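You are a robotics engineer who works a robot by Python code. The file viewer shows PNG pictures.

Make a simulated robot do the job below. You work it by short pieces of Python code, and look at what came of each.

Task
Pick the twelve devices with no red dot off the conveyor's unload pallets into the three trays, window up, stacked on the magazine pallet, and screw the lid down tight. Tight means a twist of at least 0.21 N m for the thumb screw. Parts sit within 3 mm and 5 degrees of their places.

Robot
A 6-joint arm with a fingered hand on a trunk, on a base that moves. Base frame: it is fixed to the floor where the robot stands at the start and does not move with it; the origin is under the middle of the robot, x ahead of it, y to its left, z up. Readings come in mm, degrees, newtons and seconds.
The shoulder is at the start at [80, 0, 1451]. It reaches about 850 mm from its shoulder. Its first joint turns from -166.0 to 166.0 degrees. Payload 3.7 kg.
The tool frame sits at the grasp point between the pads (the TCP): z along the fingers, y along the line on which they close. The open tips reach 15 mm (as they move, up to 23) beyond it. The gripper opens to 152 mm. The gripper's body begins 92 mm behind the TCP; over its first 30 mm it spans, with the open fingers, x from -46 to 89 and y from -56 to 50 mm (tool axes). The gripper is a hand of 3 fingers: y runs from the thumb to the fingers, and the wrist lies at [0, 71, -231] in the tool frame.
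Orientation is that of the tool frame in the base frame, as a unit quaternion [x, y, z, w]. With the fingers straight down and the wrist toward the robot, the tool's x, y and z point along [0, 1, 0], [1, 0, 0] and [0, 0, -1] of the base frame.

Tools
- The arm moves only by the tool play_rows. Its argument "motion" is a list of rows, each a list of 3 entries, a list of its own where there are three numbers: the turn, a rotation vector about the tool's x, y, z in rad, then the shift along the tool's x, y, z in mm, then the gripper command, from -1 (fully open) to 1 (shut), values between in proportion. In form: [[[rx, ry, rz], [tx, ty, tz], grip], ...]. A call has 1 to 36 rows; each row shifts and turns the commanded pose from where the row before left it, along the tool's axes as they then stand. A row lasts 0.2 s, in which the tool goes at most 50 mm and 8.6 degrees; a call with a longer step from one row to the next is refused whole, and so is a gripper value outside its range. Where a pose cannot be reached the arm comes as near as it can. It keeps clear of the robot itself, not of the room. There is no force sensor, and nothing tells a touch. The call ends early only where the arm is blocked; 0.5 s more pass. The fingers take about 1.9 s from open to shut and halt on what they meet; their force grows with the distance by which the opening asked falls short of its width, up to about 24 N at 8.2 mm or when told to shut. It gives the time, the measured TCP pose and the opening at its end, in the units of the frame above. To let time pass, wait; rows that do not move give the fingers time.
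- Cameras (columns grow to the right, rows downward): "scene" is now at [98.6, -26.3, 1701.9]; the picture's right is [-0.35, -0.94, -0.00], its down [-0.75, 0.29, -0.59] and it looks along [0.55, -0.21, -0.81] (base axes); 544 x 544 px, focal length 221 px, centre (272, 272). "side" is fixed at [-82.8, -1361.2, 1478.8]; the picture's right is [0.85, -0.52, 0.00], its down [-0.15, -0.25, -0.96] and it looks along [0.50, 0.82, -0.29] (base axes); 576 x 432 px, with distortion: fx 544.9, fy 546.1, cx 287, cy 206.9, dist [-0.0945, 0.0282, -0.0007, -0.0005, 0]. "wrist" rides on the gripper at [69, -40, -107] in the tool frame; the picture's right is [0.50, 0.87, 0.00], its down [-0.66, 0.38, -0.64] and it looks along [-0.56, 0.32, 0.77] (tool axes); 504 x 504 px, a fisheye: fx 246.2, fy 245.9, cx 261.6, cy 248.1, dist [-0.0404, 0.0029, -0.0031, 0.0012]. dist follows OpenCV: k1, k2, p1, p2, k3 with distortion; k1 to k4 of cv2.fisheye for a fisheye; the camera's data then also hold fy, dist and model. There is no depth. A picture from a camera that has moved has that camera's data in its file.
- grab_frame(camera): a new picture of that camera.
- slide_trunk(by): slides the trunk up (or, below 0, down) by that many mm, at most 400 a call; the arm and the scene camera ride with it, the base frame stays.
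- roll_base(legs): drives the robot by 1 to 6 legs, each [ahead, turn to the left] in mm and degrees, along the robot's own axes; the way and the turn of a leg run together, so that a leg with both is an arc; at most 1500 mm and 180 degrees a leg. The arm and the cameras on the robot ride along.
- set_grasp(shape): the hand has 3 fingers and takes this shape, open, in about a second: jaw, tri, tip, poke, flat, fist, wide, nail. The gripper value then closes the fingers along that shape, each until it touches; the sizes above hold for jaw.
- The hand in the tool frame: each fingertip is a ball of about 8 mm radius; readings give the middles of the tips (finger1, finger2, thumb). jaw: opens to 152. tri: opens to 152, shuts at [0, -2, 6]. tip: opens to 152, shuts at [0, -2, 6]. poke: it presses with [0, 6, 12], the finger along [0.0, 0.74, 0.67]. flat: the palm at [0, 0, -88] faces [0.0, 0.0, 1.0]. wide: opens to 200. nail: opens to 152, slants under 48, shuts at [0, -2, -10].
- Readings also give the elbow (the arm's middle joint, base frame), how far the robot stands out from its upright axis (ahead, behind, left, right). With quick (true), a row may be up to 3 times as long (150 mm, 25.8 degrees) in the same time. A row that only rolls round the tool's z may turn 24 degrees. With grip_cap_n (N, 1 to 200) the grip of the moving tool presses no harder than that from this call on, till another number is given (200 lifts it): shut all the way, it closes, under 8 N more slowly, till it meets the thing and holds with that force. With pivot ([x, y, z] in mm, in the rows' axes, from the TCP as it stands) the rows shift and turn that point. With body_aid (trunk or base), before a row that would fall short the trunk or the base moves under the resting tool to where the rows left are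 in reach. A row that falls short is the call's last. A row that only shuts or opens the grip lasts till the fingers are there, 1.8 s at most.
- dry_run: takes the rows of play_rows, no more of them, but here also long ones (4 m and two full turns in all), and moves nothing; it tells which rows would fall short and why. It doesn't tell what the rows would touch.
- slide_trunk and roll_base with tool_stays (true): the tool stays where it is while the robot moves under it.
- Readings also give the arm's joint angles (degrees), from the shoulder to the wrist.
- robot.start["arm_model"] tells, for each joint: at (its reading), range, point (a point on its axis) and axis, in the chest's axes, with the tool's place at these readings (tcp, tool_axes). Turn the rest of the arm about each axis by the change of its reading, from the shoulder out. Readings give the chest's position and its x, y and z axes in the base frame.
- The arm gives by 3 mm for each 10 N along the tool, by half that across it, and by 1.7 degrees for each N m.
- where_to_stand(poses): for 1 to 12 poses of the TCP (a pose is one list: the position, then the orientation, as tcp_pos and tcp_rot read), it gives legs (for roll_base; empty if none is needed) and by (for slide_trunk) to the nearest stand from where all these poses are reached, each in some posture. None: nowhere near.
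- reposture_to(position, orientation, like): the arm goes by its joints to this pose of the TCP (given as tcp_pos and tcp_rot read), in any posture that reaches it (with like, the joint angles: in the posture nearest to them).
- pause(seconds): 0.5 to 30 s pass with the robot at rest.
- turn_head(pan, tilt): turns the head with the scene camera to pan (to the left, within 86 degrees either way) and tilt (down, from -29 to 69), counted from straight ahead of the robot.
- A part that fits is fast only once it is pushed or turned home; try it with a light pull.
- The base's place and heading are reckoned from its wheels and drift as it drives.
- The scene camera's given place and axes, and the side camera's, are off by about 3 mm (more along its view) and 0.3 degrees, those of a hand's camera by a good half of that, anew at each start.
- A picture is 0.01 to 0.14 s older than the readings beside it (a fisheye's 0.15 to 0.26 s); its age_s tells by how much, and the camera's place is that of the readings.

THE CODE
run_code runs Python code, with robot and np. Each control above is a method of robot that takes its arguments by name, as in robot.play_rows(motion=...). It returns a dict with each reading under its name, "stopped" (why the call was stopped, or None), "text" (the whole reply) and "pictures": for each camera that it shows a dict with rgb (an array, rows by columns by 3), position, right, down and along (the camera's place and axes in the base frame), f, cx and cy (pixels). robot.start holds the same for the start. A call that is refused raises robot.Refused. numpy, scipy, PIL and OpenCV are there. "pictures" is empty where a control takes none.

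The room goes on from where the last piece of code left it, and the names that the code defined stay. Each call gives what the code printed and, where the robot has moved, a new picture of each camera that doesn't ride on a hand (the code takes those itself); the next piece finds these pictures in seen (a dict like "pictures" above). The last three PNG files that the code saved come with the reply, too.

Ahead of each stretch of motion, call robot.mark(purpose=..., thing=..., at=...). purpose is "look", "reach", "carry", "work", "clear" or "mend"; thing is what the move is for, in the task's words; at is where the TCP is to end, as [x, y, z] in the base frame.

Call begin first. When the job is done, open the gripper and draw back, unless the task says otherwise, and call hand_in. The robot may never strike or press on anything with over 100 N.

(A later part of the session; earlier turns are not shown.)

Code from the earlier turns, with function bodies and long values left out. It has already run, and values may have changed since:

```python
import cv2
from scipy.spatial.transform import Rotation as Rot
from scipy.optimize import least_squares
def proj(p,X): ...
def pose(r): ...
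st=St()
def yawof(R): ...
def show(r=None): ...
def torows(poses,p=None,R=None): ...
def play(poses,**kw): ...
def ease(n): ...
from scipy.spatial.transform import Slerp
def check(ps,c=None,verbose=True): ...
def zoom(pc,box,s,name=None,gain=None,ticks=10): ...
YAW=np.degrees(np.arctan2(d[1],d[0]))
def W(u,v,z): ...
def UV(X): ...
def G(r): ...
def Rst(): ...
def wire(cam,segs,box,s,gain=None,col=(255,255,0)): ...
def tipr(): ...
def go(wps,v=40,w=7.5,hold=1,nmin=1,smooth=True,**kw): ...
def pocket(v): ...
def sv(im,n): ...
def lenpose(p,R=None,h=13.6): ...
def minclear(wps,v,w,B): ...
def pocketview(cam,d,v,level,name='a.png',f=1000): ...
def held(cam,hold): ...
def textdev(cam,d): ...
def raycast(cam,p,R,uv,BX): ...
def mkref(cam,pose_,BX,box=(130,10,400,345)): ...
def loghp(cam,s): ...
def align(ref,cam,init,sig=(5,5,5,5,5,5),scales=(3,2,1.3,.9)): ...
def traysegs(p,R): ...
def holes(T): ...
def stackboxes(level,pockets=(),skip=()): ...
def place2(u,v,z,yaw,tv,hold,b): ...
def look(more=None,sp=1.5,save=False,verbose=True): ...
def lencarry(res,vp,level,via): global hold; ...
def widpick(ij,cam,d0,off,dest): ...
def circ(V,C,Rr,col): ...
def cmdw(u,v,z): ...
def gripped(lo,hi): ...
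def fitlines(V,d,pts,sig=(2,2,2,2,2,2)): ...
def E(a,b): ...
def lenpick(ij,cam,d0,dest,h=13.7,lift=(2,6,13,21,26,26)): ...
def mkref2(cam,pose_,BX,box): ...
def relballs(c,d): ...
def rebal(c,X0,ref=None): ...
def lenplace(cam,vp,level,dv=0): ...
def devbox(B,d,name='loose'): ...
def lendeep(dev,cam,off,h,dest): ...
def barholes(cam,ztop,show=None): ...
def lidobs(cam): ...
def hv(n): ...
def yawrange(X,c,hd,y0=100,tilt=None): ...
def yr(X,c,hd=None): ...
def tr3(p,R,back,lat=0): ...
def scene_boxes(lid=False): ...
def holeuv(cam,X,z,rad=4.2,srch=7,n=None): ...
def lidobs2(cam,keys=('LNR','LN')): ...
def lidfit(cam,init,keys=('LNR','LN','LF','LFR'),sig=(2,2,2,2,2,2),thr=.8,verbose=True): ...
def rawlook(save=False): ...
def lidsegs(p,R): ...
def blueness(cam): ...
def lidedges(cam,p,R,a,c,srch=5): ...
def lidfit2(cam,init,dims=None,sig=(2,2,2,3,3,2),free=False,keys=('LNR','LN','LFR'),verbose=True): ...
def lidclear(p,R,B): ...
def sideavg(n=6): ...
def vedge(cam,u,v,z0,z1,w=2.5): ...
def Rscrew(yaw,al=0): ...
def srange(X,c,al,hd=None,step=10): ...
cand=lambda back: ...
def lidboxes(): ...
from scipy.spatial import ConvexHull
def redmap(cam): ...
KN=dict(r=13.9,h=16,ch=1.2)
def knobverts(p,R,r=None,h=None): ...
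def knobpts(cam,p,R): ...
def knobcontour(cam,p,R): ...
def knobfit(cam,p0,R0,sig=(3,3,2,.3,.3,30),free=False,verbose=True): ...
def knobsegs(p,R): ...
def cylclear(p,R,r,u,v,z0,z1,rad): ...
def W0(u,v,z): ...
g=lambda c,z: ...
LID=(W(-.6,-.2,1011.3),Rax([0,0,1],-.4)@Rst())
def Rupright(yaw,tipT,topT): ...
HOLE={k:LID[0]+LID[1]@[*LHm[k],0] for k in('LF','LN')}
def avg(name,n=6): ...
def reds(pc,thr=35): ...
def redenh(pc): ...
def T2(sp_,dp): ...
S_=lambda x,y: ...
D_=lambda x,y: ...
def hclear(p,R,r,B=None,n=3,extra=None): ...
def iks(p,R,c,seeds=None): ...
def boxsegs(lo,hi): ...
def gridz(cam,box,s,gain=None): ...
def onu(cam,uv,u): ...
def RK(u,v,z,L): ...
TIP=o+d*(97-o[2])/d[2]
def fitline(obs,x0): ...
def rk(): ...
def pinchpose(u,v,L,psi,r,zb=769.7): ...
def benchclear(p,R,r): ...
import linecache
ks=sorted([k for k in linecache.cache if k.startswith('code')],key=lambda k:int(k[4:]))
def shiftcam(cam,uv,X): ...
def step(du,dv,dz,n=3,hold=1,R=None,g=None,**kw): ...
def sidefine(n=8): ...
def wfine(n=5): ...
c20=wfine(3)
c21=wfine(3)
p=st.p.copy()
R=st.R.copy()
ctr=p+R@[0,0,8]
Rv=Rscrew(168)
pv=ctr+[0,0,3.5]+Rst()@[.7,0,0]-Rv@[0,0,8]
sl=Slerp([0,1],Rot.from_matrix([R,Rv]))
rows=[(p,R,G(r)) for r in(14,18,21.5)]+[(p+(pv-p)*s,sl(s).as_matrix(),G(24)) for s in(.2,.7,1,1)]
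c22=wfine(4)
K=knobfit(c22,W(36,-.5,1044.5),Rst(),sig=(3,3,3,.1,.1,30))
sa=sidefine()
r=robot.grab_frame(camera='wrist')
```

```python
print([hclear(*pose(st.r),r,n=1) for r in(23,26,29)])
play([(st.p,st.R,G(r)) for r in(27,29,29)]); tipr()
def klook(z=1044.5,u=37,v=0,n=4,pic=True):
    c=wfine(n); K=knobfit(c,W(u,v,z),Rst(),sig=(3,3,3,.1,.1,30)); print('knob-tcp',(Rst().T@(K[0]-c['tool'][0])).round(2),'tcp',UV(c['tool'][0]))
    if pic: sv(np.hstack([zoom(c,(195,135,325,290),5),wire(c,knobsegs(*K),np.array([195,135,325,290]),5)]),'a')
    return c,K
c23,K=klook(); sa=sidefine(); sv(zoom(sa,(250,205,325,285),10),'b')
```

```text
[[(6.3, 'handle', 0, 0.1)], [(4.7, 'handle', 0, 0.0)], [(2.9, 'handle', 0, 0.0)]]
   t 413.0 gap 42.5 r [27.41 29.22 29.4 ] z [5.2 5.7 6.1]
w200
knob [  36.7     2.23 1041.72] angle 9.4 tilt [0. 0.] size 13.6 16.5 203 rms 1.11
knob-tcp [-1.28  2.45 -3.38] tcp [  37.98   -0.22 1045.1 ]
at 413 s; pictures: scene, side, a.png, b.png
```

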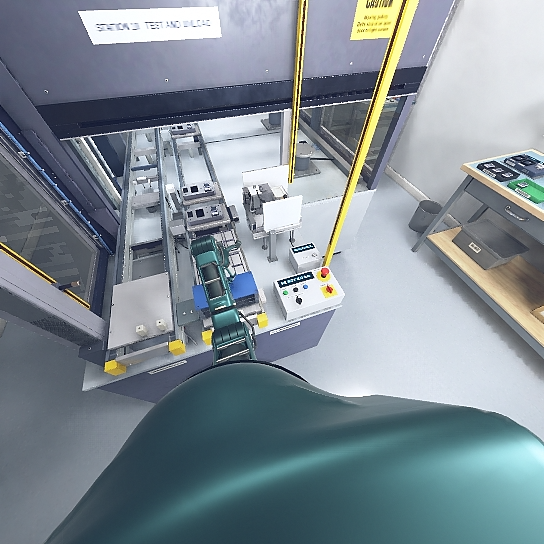

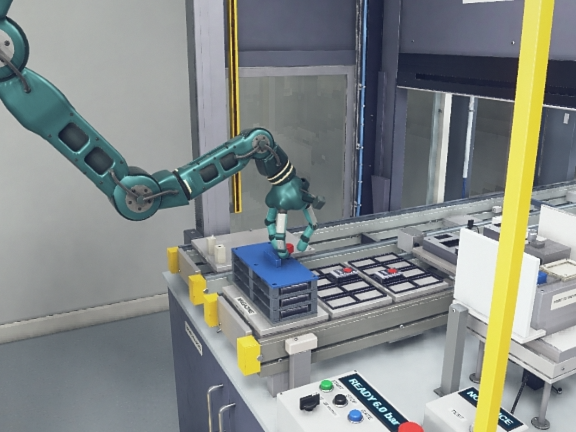

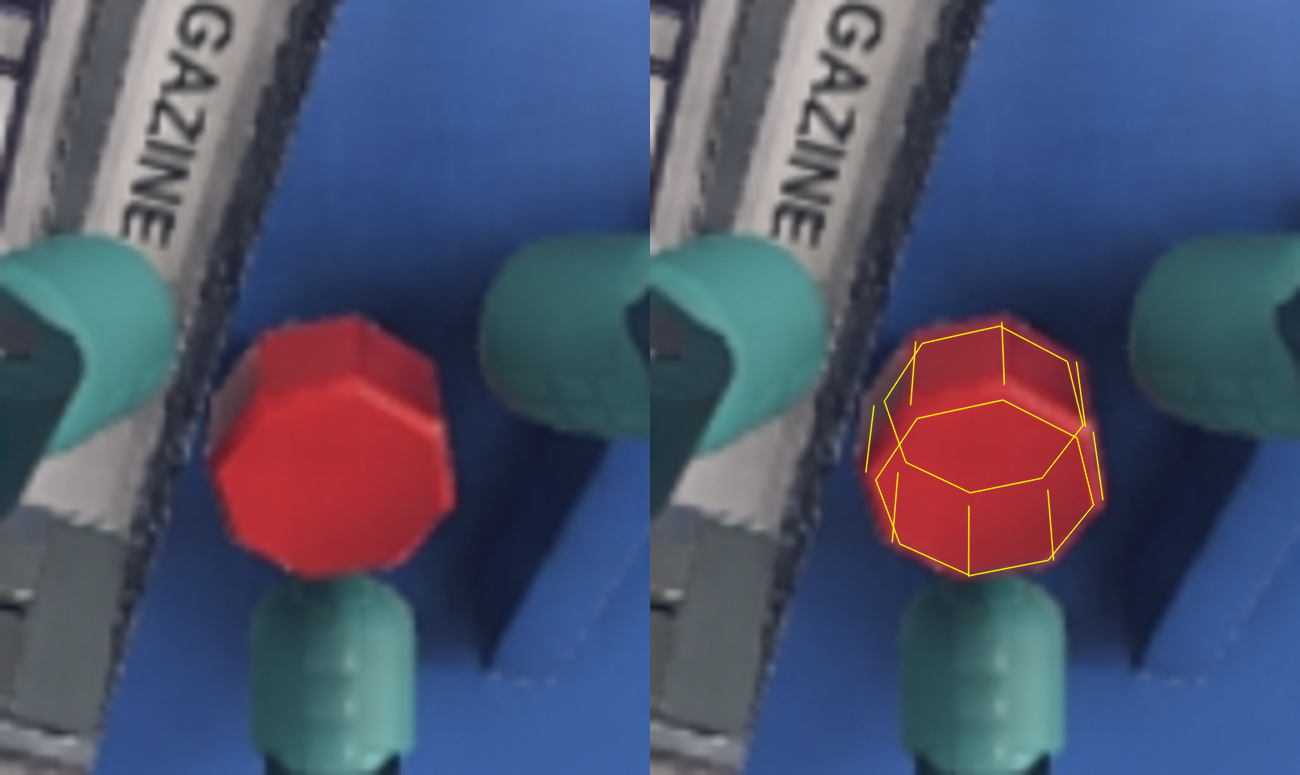

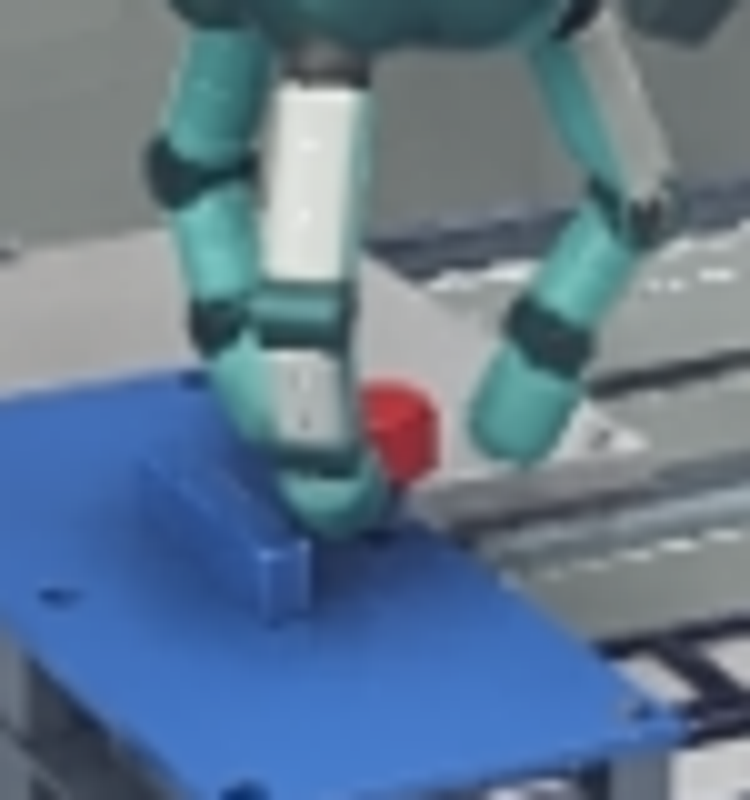

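```python
c23['rgb']=avg('wrist',10)['rgb']; sv(gridz(c23,(230,190,295,257),16,gain=(0,200)),'a')
im=c23['rgb'].astype(float); m=(im[...,0]-im[...,1])/(im[...,0]+im[...,1]+20); sv(cv2.resize(np.clip(m[190:257,230:295]*300+100,0,255).astype(np.uint8),None,fx=16,fy=16,interpolation=cv2.INTER_CUBIC),'b')
```

```text
at 413 s; pictures: a.png, b.png
```

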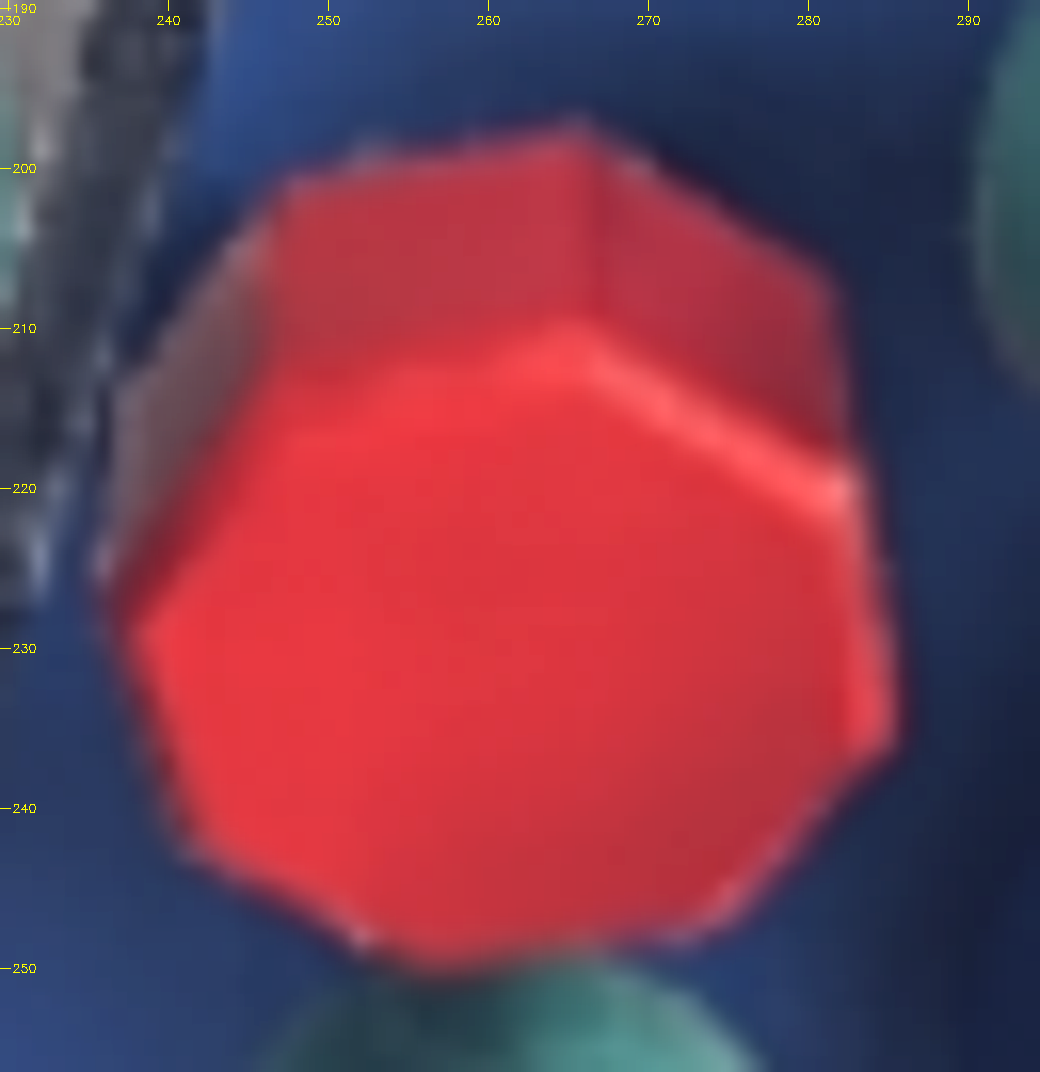

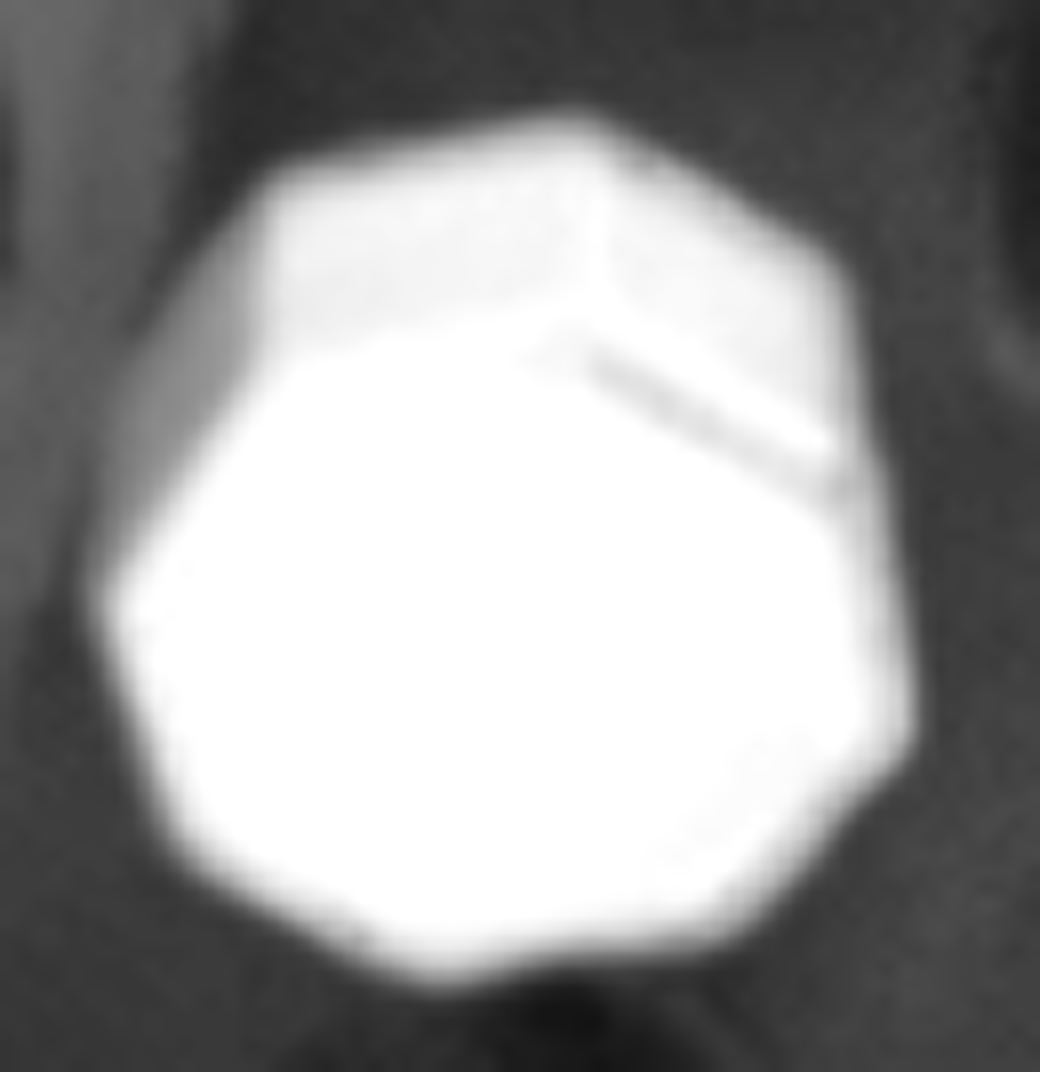

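```python
topv=np.array([(266.5,209.5),(283,218.3),(285.7,236),(274.5,248),(256.5,251),(241,242.5),(235.7,227),(246,212.3)]); botv={0:(266,197),1:(281.7,206.8),7:(247,201),6:(237,214.5)}
Lf=lidfit2(c23,LID); print('hole',UV(Lf[0]+Lf[1]@(LID[1].T@(HOLE['LF']-LID[0]))))
for rr in(13.6,14,14.5,15):
    def f(x):
        an=np.radians(x[3]-45*np.arange(8)); P=np.array([W(x[0]+rr*np.cos(a),x[1]+rr*np.sin(a),x[2]) for a in an]); B=P[list(botv)]-[0,0,x[4]]
        return np.r_[(proj(c23,P)-topv).ravel(),(proj(c23,B)-np.array(list(botv.values()))).ravel()]
    r=min([least_squares(f,[37,0,1044,a,14]) for a in(-90,0,90,180)],key=lambda r:r.cost); print(rr,r.x.round(2),r.fun.std().round(2))
```

```text
lid2 uvz [  -0.69   -0.95 1013.23] rot(u,v,z) [-0.19  0.15 -0.48] dims 52.1 117.3 [(0, 1, 50), (0, -1, 35), (1, 1, 19), (1, -1, 31)] rms 0.20
hole [  37.51   -1.27 1013.13]
13.6 [  38.96   -3.71 1048.7   276.55   12.51] 0.39
14 [  38.25   -1.59 1045.63  -83.45   12.88] 0.39
14.5 [  37.37    1.05 1041.8  -803.45   13.34] 0.39
15 [  36.49    3.7  1037.97  276.55   13.8 ] 0.39
at 413 s; pictures: none, as the robot has not moved
```

```python
KN.update(r=14.,h=15.,ch=1.)
def kfit(cam,p0,sig=(2,2,3),verbose=True):
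    im=cv2.GaussianBlur(cam['rgb'].astype(np.float32),(0,0),.4); Rm=im[...,0]-im[...,1]; M=Rm/(im[...,0]+im[...,1]+20)
    c=proj(cam,p0-[0,0,4])[0]; S=3; big=cv2.resize(M,None,fx=S,fy=S,interpolation=cv2.INTER_CUBIC); ci=((c+.5)*S).astype(int)
    n,lab=cv2.connectedComponents((big>.2).astype(np.uint8)); m=(lab==lab[ci[1],ci[0]]).astype(np.uint8)
    C=max(cv2.findContours(m,cv2.RETR_EXTERNAL,cv2.CHAIN_APPROX_NONE)[0],key=len)[:,0].astype(float); C=((C+.5)/S-.5)[::2]
    mk=lambda x:(p0+Rst()@x[:3],Rst()@Rot.from_euler('z',x[3],degrees=True).as_matrix())
    def f(x):
        E_=ConvexHull(proj(cam,knobverts(*mk(x)))).equations; d=(C@E_[:,:2].T+E_[:,2]).max(1); d=np.where(d<0,.8*np.tanh(d/.8),d); return np.r_[d/.6,x[:3]/np.array(sig)]
    r=min([least_squares(f,np.r_[0,0,0,a],x_scale=[1,1,1,5]) for a in(0,9,18,27,36)],key=lambda r:r.cost); p,R=mk(r.x)
    if verbose: print('knob',UV(p).round(2),'angle %.1f'%(r.x[3]%45),'in hand %.1f'%((r.x[3]-yawof(cam['tool'][1])+YAW)%45),'hand %.1f'%(yawof(cam['tool'][1])-YAW),'rms %.2f'%(r.fun[:-3].std()*.6))
    return p,R
def klook(z=1046,u=37.5,v=-1,n=4,name='a'):
    c=wfine(n); K=kfit(c,W(u,v,z)); print('knob-tcp',(Rst().T@(K[0]-c['tool'][0])).round(2),'tcp',UV(c['tool'][0]))
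    if name: sv(np.hstack([zoom(c,(195,150,325,290),5),wire(c,knobsegs(*K),np.array([195,150,325,290]),5)]),name)
    return c,K
K=kfit(c23,W(37.5,-1,1046))
def ktop(sa,box=(280,235,296,256)):
    im=sa['rgb'][box[1]:box[3],box[0]:box[2]].astype(float); m=np.clip((im[...,0]-im[...,1]-15)/70,0,1); return m
def turnrows(y0,y1,g,p=None,dz=0,w=13,hold=1):
    p=st.p if p is None else p; n=int(np.ceil(abs(y1-y0)/w))+1; return [(p+[0,0,dz*s],Rscrew(y0+(y1-y0)*s),g) for s in list(ease(n))+[1]*hold]
print(np.round(np.diff(np.r_[0,ease(9)])*103,1))
pF=st.p+Rst()@[0,-1,0]
rows=[(pF,Rscrew(168),G(r)) for r in(24,12,12)]+turnrows(168,66,G(12),pF)
e,Q,EL=check(rows); print([hclear(p_+[1,0,-3],R_,19,n=1)[0][0] for p_,R_,g_ in rows]); print(torows(rows)[5]); print(robot.dry_run(motion=torows(rows))['text'][:300])
```

```text
knob [  38.07   -1.52 1046.49] angle 6.8 in hand 18.9 hand 167.9 rms 0.37
[ 5.6 11.1 13.9 13.9 13.9 13.9 13.9 11.1  5.6]
rows 13 maxerr 0.0 qmin [  -6.   32.    0.   35.  -41. -110. -167.] qmax [  0.  55.   0.  83.  -9. -75. -66.] lowest elbow [ 170. -373. 1203.]
[8.5, 8.5, 8.5, 7.0, 4.8, 2.9, 2.1, 2.3, 3.6, 5.9, 8.6, 10.2, 10.2]
[[0.0, 0.0, 0.24057241041002883], [0.0, 0.0, 0.0], 0.8947368421052632]
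every row is in reach
fingertips at the last pose, as now bent (base frame): [[477.0, -387.0, 1039.0], [520.0, -410.0, 1039.0], [477.0, -436.0, 1039.0]]
at 413 s; pictures: scene, side
```

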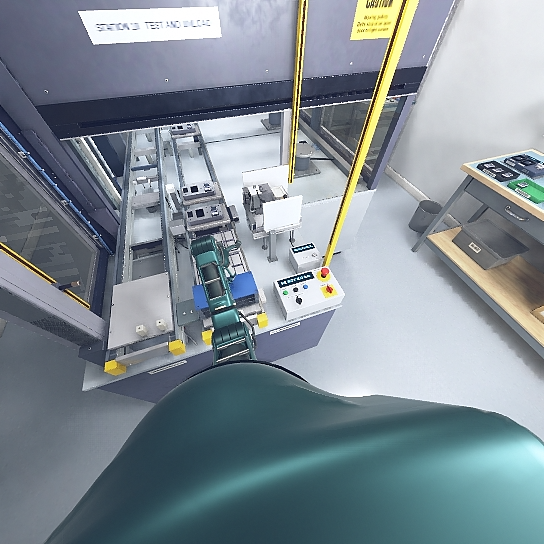

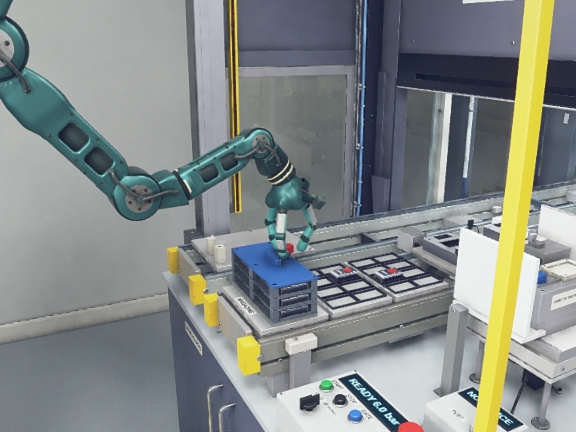

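```python
s0=sidefine(10)
pF=st.p+Rst()@[0,-.8,1.2]
robot.mark(purpose='work',thing='thumb screw',at=pF.tolist())
play([(pF,Rscrew(168),G(r)) for r in(24,12,12)],grip_cap_n=14); show(); c24,K=klook(name='b')
play(turnrows(168,66,G(12),pF,w=11)); show(); tipr(); c25,K=klook(); s1=sidefine(10)
sv(np.hstack([zoom(s,(268,228,312,272),14) for s in(s0,s1)]),'c')
```

```text
t 414.1 tcp [ 491.4 -410.3 1045.9] yaw 162.9 z [-0.01 -0.   -1.  ] err [ 1.38 -0.58 -3.22] [-0.16  0.6   0.05] gap 25.7 stop None
  q [0.1, 32.1, 0.0, 81.5, -9.0, -75.0, -167.2] chest [-117.9, -354.7, 1475.2] tips [[17.3, 9.8, 4.9], [-18.4, 10.3, 5.2], [1.0, -18.3, 5.3]]
w201
knob [  37.84   -1.77 1045.54] angle 6.1 in hand 18.1 hand 168.0 rms 0.44
knob-tcp [-0.28  0.05 -0.36] tcp [  38.12   -1.82 1045.9 ]
t 416.7 tcp [ 489.6 -407.5 1046. ] yaw 60.8 z [-0.01 -0.01 -1.  ] err [-0.42  2.22 -3.12] [-0.36  0.45 -0.05] gap 25.9 stop None
  q [-4.8, 56.3, 0.0, 32.8, -36.1, -108.5, -65.4] chest [-118.1, -354.2, 1475.6] tips [[17.3, 9.8, 4.9], [-17.2, 10.3, 4.8], [1.0, -18.3, 5.3]]
   t 416.7 gap 25.9 r [19.88 20.05 18.33] z [4.9 4.8 5.3]
w202
knob [  36.29    0.92 1044.92] angle 37.3 in hand 16.4 hand 66.0 rms 0.45
knob-tcp [ 0.21  0.1  -1.08] tcp [  36.08    0.81 1046.  ]
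at 417 s; pictures: scene, side, b.png, a.png, c.png
```

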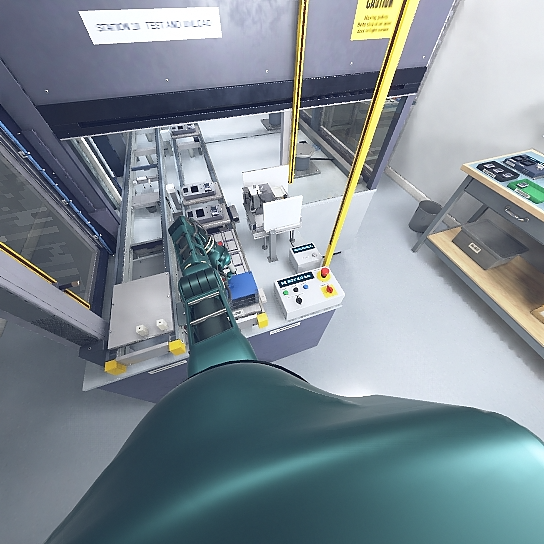

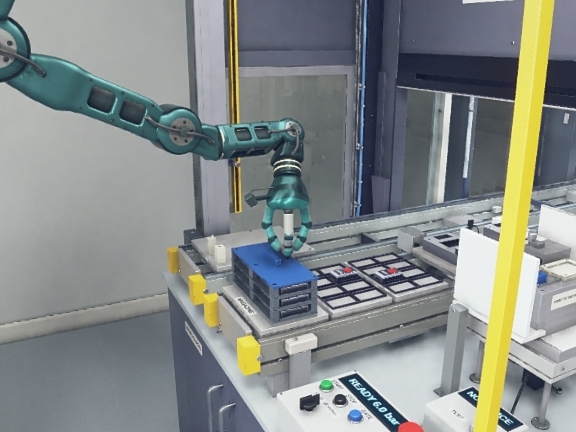

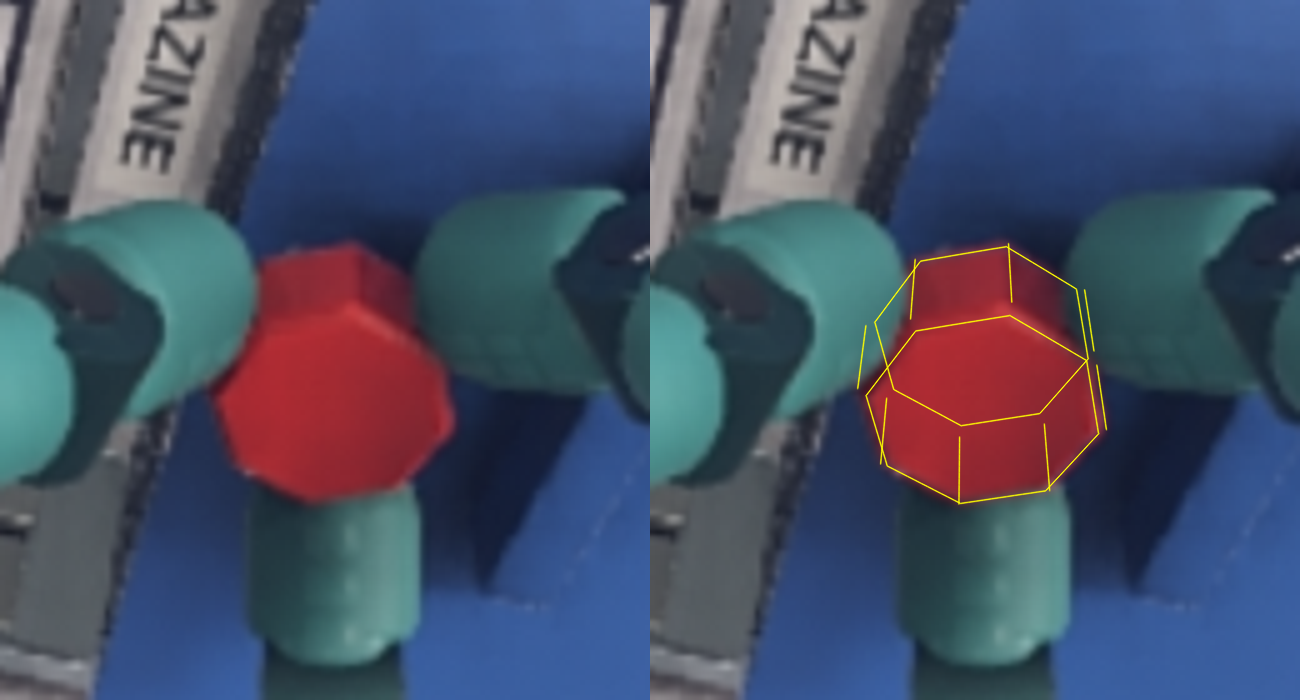

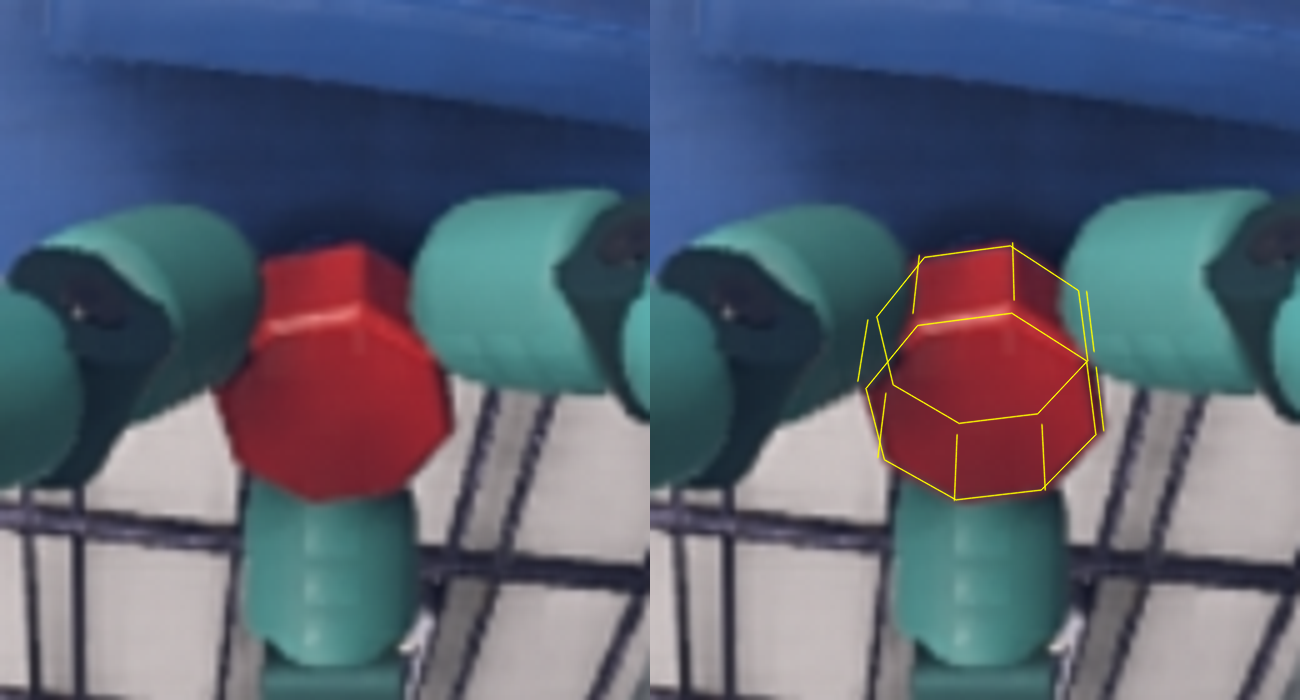

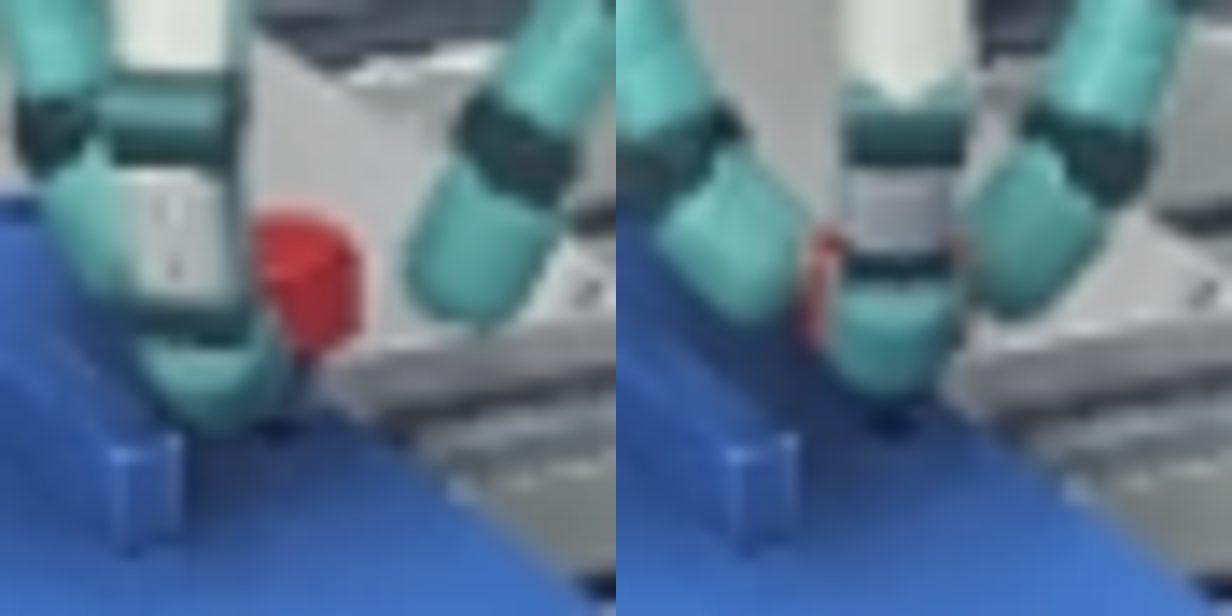

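```python
def backrows(y0,y1,p,lift=6,ro=26):
    n=int(np.ceil(abs(y1-y0)/21)); up=p+[0,0,lift]; s=np.linspace(0,1,n+1)[1:]
    return [(st.p if False else p,Rscrew(y0),G(ro)),(up,Rscrew(y0+6),G(ro))]+[(up,Rscrew(y0+6+(y1-y0-12)*k),G(ro)) for k in s]+[(p,Rscrew(y1),G(ro))]
rows=backrows(66,168,pF); print([hclear(p_+[1,0,-5],R_,26,n=1)[0][0] for p_,R_,g_ in rows])
play(rows); show(); tipr(); c26,K=klook(); s2=sidefine(10)
sv(np.hstack([zoom(s,(268,228,312,272),14) for s in(s0,s2)]),'c')
def ktopy(sa):
    im=sa['rgb'][236:250,288:292].astype(float); m=(im[...,0]-im[...,1]).mean(1); lo=m[:3].mean(); hi=np.median(m[-4:]); return 250-np.clip((m-lo)/(hi-lo),0,1).sum()
print(ktopy(s0),ktopy(s2))
```

```text
[6.3, 7.4, 3.5, 2.0, 1.8, 2.8, 5.8, 4.2]
t 419.6 tcp [ 492.7 -409.9 1047. ] yaw 162.8 z [-0.    0.01 -1.  ] err [ 2.68 -0.18 -2.12] [ 0.28  0.2  -0.02] gap 36.0 stop None
  q [0.2, 32.1, 0.0, 81.5, -8.8, -74.8, -167.2] chest [-118.7, -356.0, 1475.6] tips [[22.0, 13.4, 5.2], [-23.4, 12.5, 6.2], [-0.1, -27.1, 6.1]]
   t 419.6 gap 36.0 r [25.76 26.53 27.1 ] z [5.2 6.2 6.1]
w203
knob [  39.05   -1.12 1045.44] angle 40.2 in hand 7.2 hand 168.0 rms 0.39
knob-tcp [-0.33  0.18 -1.56] tcp [  39.38   -1.3  1047.  ]
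243.45734320218153 243.59142978362325
at 420 s; pictures: scene, side, a.png, c.png
```

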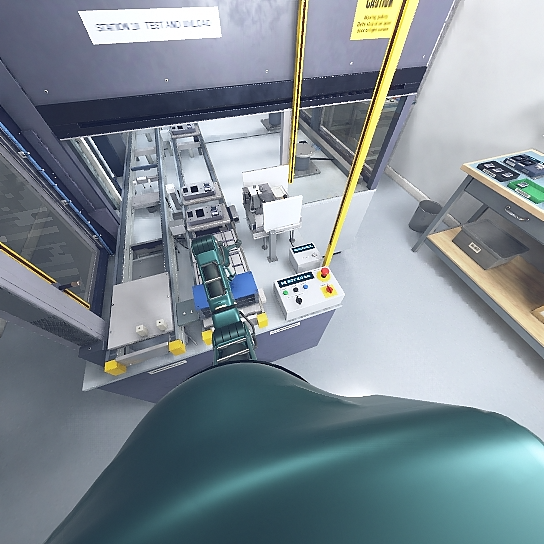

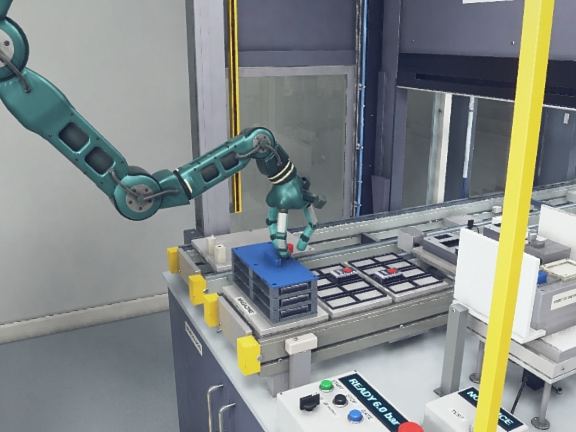

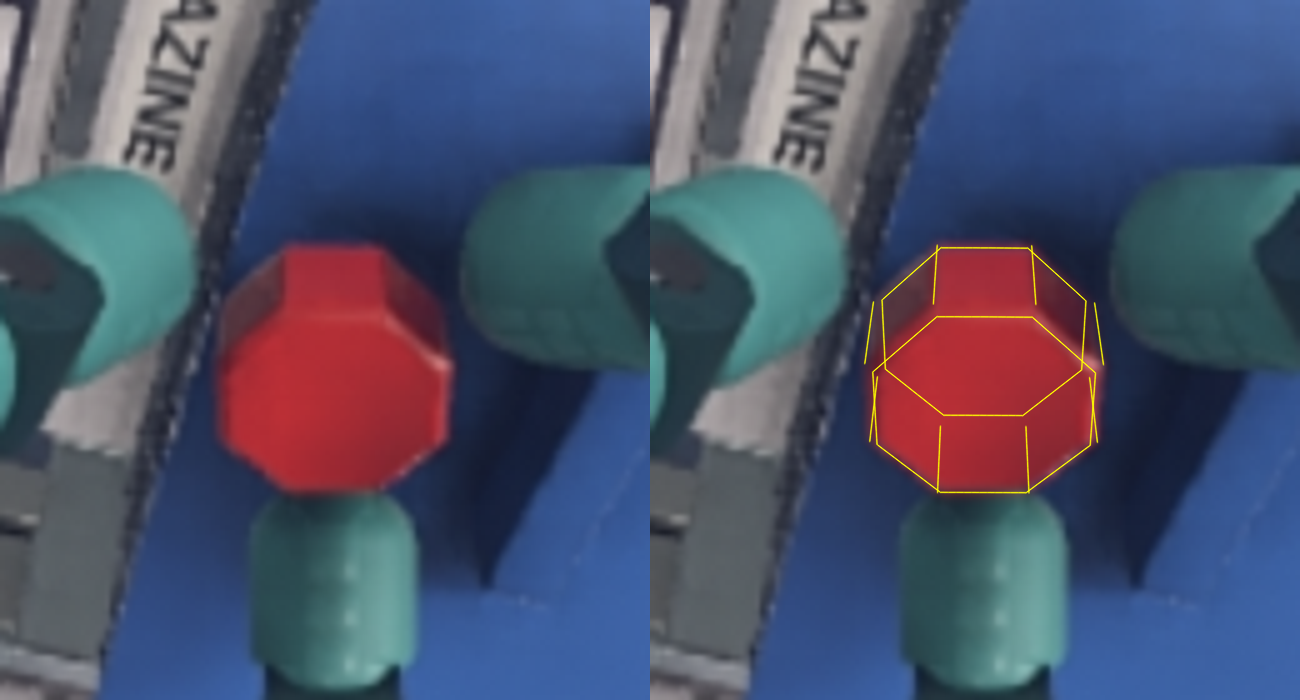

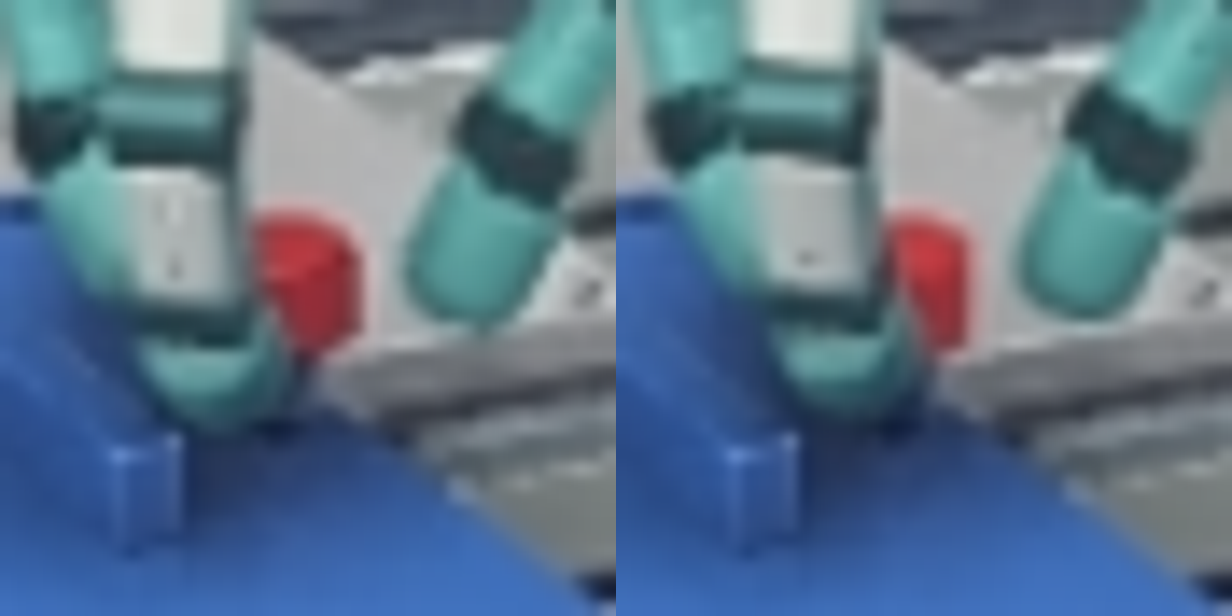

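```python
class T: pass
T.ang=40.2; T.tot=102.; T.y=168.; T.open=True; T.z=1045.5
def stroke(p,y0,y1,cap,g=12,press=.6,w=17,u=37,v=0,name='a',lift=6):
    rows=[]
    if not T.open: rows+=backrows(T.y,y0,p,lift); rows[0]=(st.p,rows[0][1],rows[0][2])
    else: y0=T.y
    rows+=[(p,Rscrew(y0),G(g))]*2
    q=p-[0,0,press]; rows+=[(q,Rscrew(y0-7),G(g))]
    n=int(np.ceil((y0-7-y1-6)/w)); rows+=[(q,Rscrew(y),G(g)) for y in np.linspace(y0-7,y1+6,n+1)[1:]]+[(q,Rscrew(y1),G(g))]
    r=play(rows,grip_cap_n=cap); T.y=y1; T.open=False
    pr,Rr=pose(st.r); print('t',r['time_s'],'err',(pr-st.p).round(1),np.degrees(Rot.from_matrix(Rr@st.R.T).as_rotvec()).round(2),'gap',r['finger_gap'],'tips',r['fingertips'])
    c,K=klook(T.z,u,v,name=name); a=np.degrees(np.arctan2(*(Rst().T@K[1][:,0])[[1,0]]))%45; slip=(a-(T.ang-(y0-y1))+22.5)%45-22.5
    T.ang=a; T.tot+=y0-y1-slip; T.z=K[0][2]; print('   slip %.1f total %.0f'%(slip,T.tot)); return slip
for i in range(3):
    s=stroke(pF,171,66,14)
    if abs(s)>6 or st.r['stopped']: break
```

```text
t 422.5 err [-0.1 -0.4 -3. ] [-0.36  0.45  0.06] gap 25.6 tips [[15.9, 9.3, 5.0], [-16.6, 10.0, 5.4], [0.0, -18.4, 5.0]]
w204
knob [  36.75   -1.11 1044.46] angle 28.6 in hand 7.5 hand 66.1 rms 0.45
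knob-tcp [ 0.14  0.64 -1.04] tcp [  36.61   -1.75 1045.5 ]
   slip 0.4 total 204
t 428.3 err [-0.1 -0.9 -3.6] [-0.47  0.48 -0.05] gap 27.5 tips [[16.7, 10.0, 5.1], [-16.6, 10.0, 5.4], [0.6, -18.1, 4.3]]
w205
knob [  36.45   -0.92 1044.25] angle 15.2 in hand 39.3 hand 66.0 rms 0.44
knob-tcp [-0.2   1.33 -0.65] tcp [  36.65   -2.25 1044.9 ]
   slip 1.6 total 307
t 434.0 err [-0.   0.5 -4.5] [0.12 0.44 0.42] gap 27.1 tips [[15.8, 9.2, 5.7], [-16.6, 10.0, 5.4], [0.1, -19.5, 5.3]]
w206
knob [  36.26   -1.36 1042.84] angle 44.1 in hand 22.7 hand 66.4 rms 0.45
knob-tcp [-0.37 -0.51 -1.16] tcp [  36.63   -0.85 1044.  ]
   slip -1.1 total 413
at 434 s; pictures: scene, side, a.png
```

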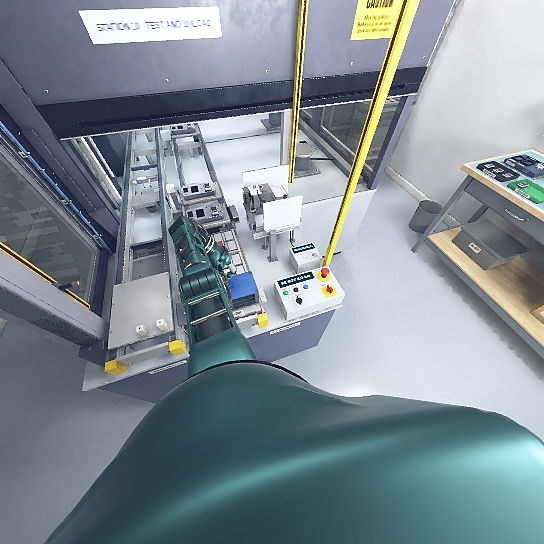

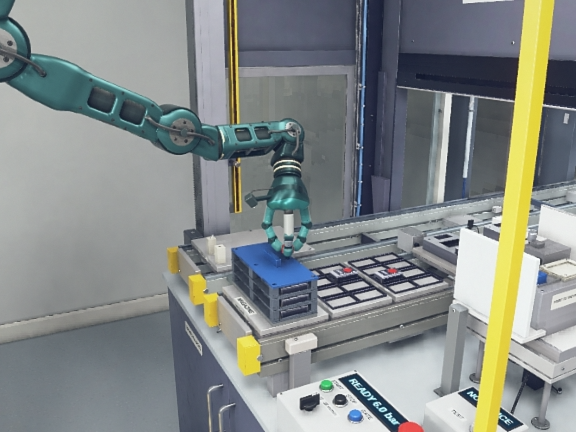

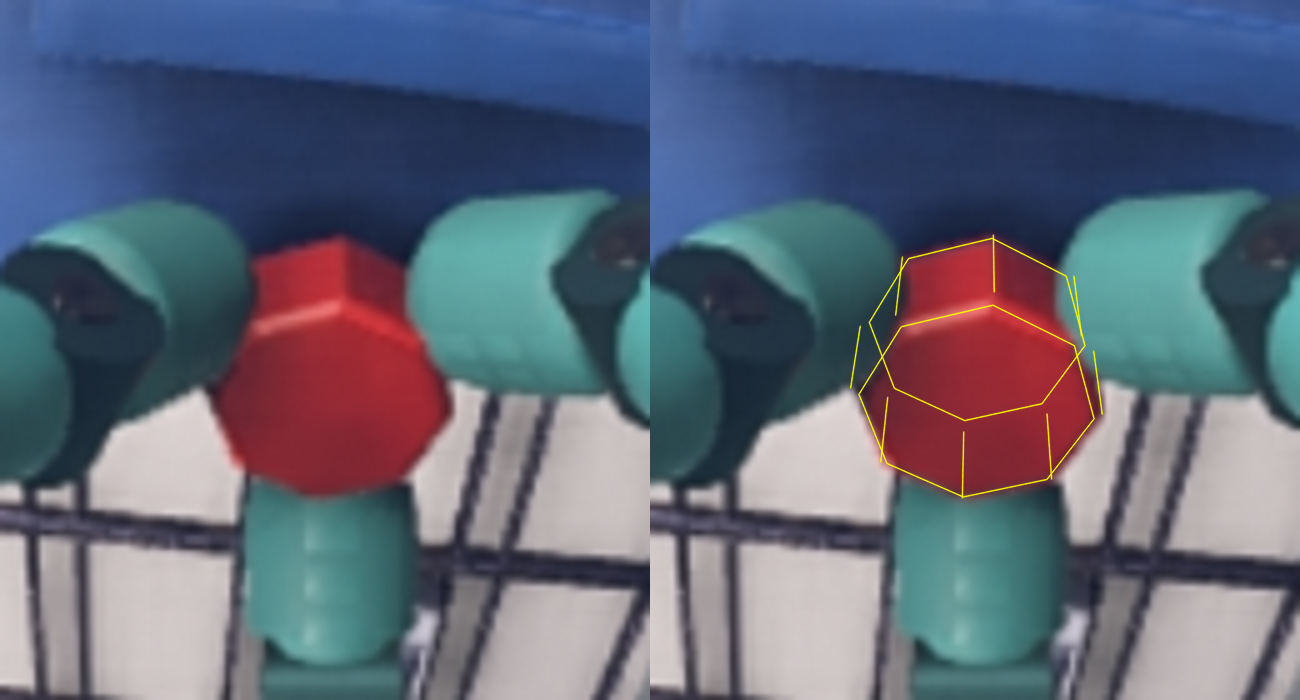

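```python
pF=pF-[0,0,.5]
s=stroke(pF,171,140,14); s3=sidefine(10); print(ktopy(s3)); sv(np.hstack([zoom(s_,(268,228,312,272),14) for s_ in(s0,s3)]),'c')
```

```text
t 438.8 err [ 0.6 -1.5 -3.9] [ 0.17  0.19 -0.2 ] gap 26.0 tips [[15.8, 9.2, 5.7], [-18.4, 10.0, 4.5], [0.5, -18.2, 4.5]]
w207
knob [  36.7    -1.99 1043.75] angle 12.5 in hand 7.7 hand 139.8 rms 0.44
knob-tcp [-0.7   0.8  -0.35] tcp [  37.4    -2.78 1044.1 ]
   slip -0.6 total 445
244.32562814070351
at 439 s; pictures: scene, side, a.png, c.png
```

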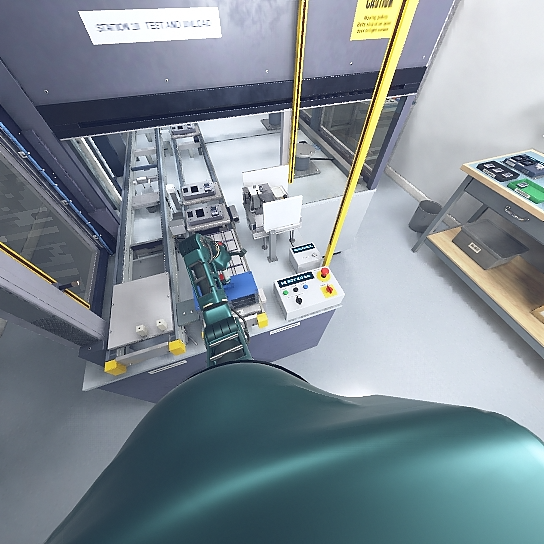

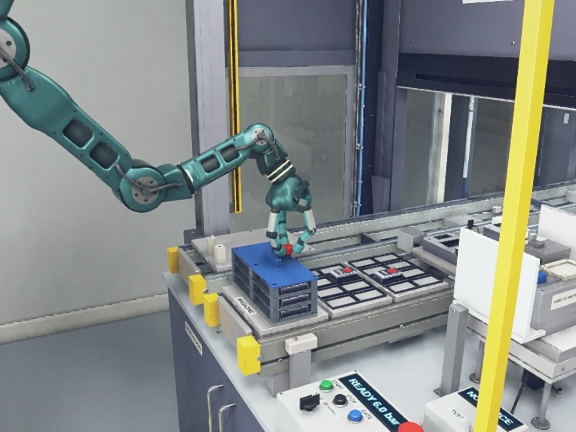

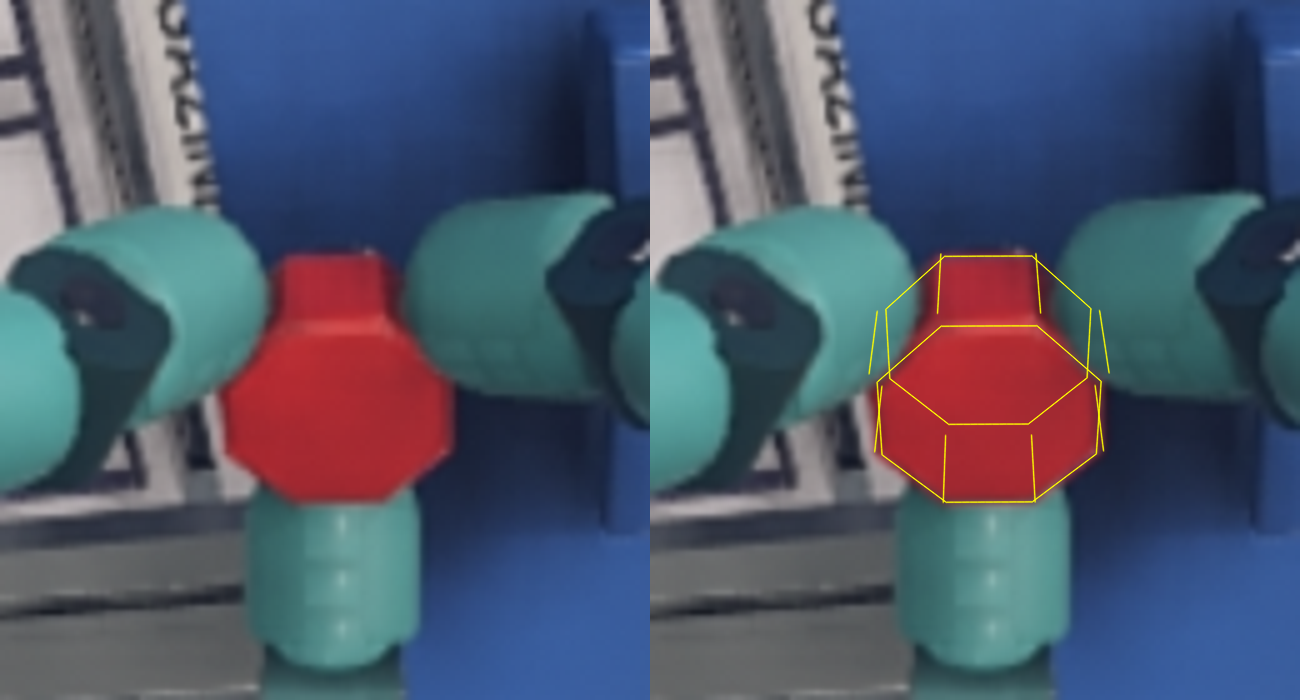

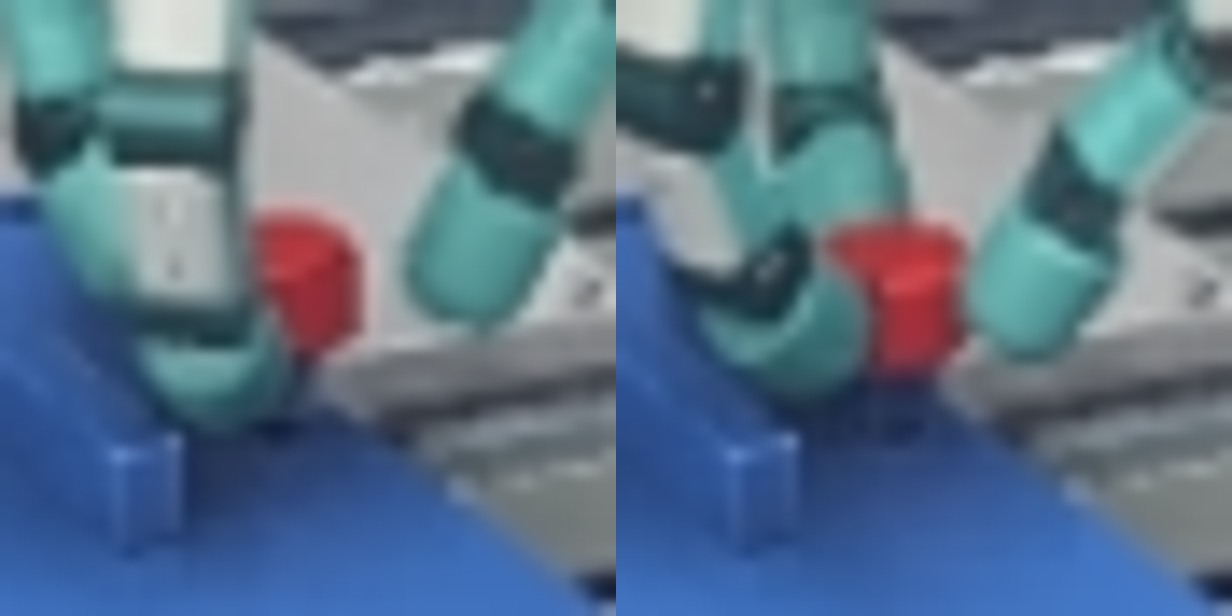

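```python
def more(y1,g=12,w=17,u=37,v=0,name='a',**kw):
    y0=T.y; n=max(1,int(np.ceil((y0-y1-12)/w))); ys=([y0-6]+list(np.linspace(y0-6,y1+6,n+1)[1:]) if y0-y1>20 else list(np.linspace(y0,y1,4)[1:-1]))+[y1]
    r=play([(st.p,Rscrew(y),G(g)) for y in ys],**kw); T.y=y1
    pr,Rr=pose(st.r); print('t',r['time_s'],'err',(pr-st.p).round(1),np.degrees(Rot.from_matrix(Rr@st.R.T).as_rotvec()).round(2),'gap',r['finger_gap'],'tips',r['fingertips'])
    c,K=klook(T.z,u,v,name=name); a=np.degrees(np.arctan2(*(Rst().T@K[1][:,0])[[1,0]]))%45; slip=(a-(T.ang-(y0-y1))+22.5)%45-22.5
    T.ang=a; T.tot+=y0-y1-slip; T.z=K[0][2]; print('   slip %.1f total %.0f'%(slip,T.tot)); return slip
s=more(66)
for i in range(3):
    if abs(s)>5 or st.r['stopped']: break
    s=stroke(pF,171,66,14,press=.3)
```

```text
t 440.3 err [-0.5  0.6 -2.9] [0.03 0.58 0.06] gap 25.8 tips [[15.8, 9.2, 5.7], [-16.7, 10.4, 4.3], [0.5, -18.2, 4.5]]
w208
knob [  37.1    -0.16 1043.45] angle 29.4 in hand 8.4 hand 66.1 rms 0.43
knob-tcp [ 0.97  0.63 -1.65] tcp [  36.12   -0.79 1045.1 ]
   slip 0.9 total 518
t 446.2 err [ 0.5 -0.1 -4.6] [-0.11  0.5   0.06] gap 27.1 tips [[17.0, 9.9, 4.9], [-16.7, 10.4, 4.3], [0.5, -18.2, 4.5]]
w209
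knob [  36.93   -0.02 1042.11] angle 16.7 in hand 40.6 hand 66.1 rms 0.44
knob-tcp [-0.25  1.38 -1.59] tcp [  37.18   -1.4  1043.7 ]
   slip 2.3 total 621
t 451.9 err [ 1.8  1.8 -3.6] [-0.05  0.25  0.53] gap 26.2 tips [[15.9, 8.6, 4.8], [-16.7, 10.4, 4.3], [-0.1, -19.2, 5.0]]
w210
knob [  37.87   -0.16 1042.72] angle 44.7 in hand 23.2 hand 66.5 rms 0.44
knob-tcp [-0.43 -0.77 -1.98] tcp [  38.3     0.61 1044.7 ]
   slip -2.0 total 727
t 457.7 err [-0.2  1.6 -4.3] [-0.47  0.48  0.31] gap 26.2 tips [[15.9, 8.6, 4.8], [-16.7, 10.4, 4.3], [0.1, -17.8, 3.9]]
w211
knob [  36.86    0.66 1041.84] angle 30.7 in hand 9.4 hand 66.3 rms 0.43
knob-tcp [ 0.53  0.43 -2.16] tcp [  36.33    0.23 1044.  ]
   slip 1.0 total 831
at 458 s; pictures: scene, side, a.png
```

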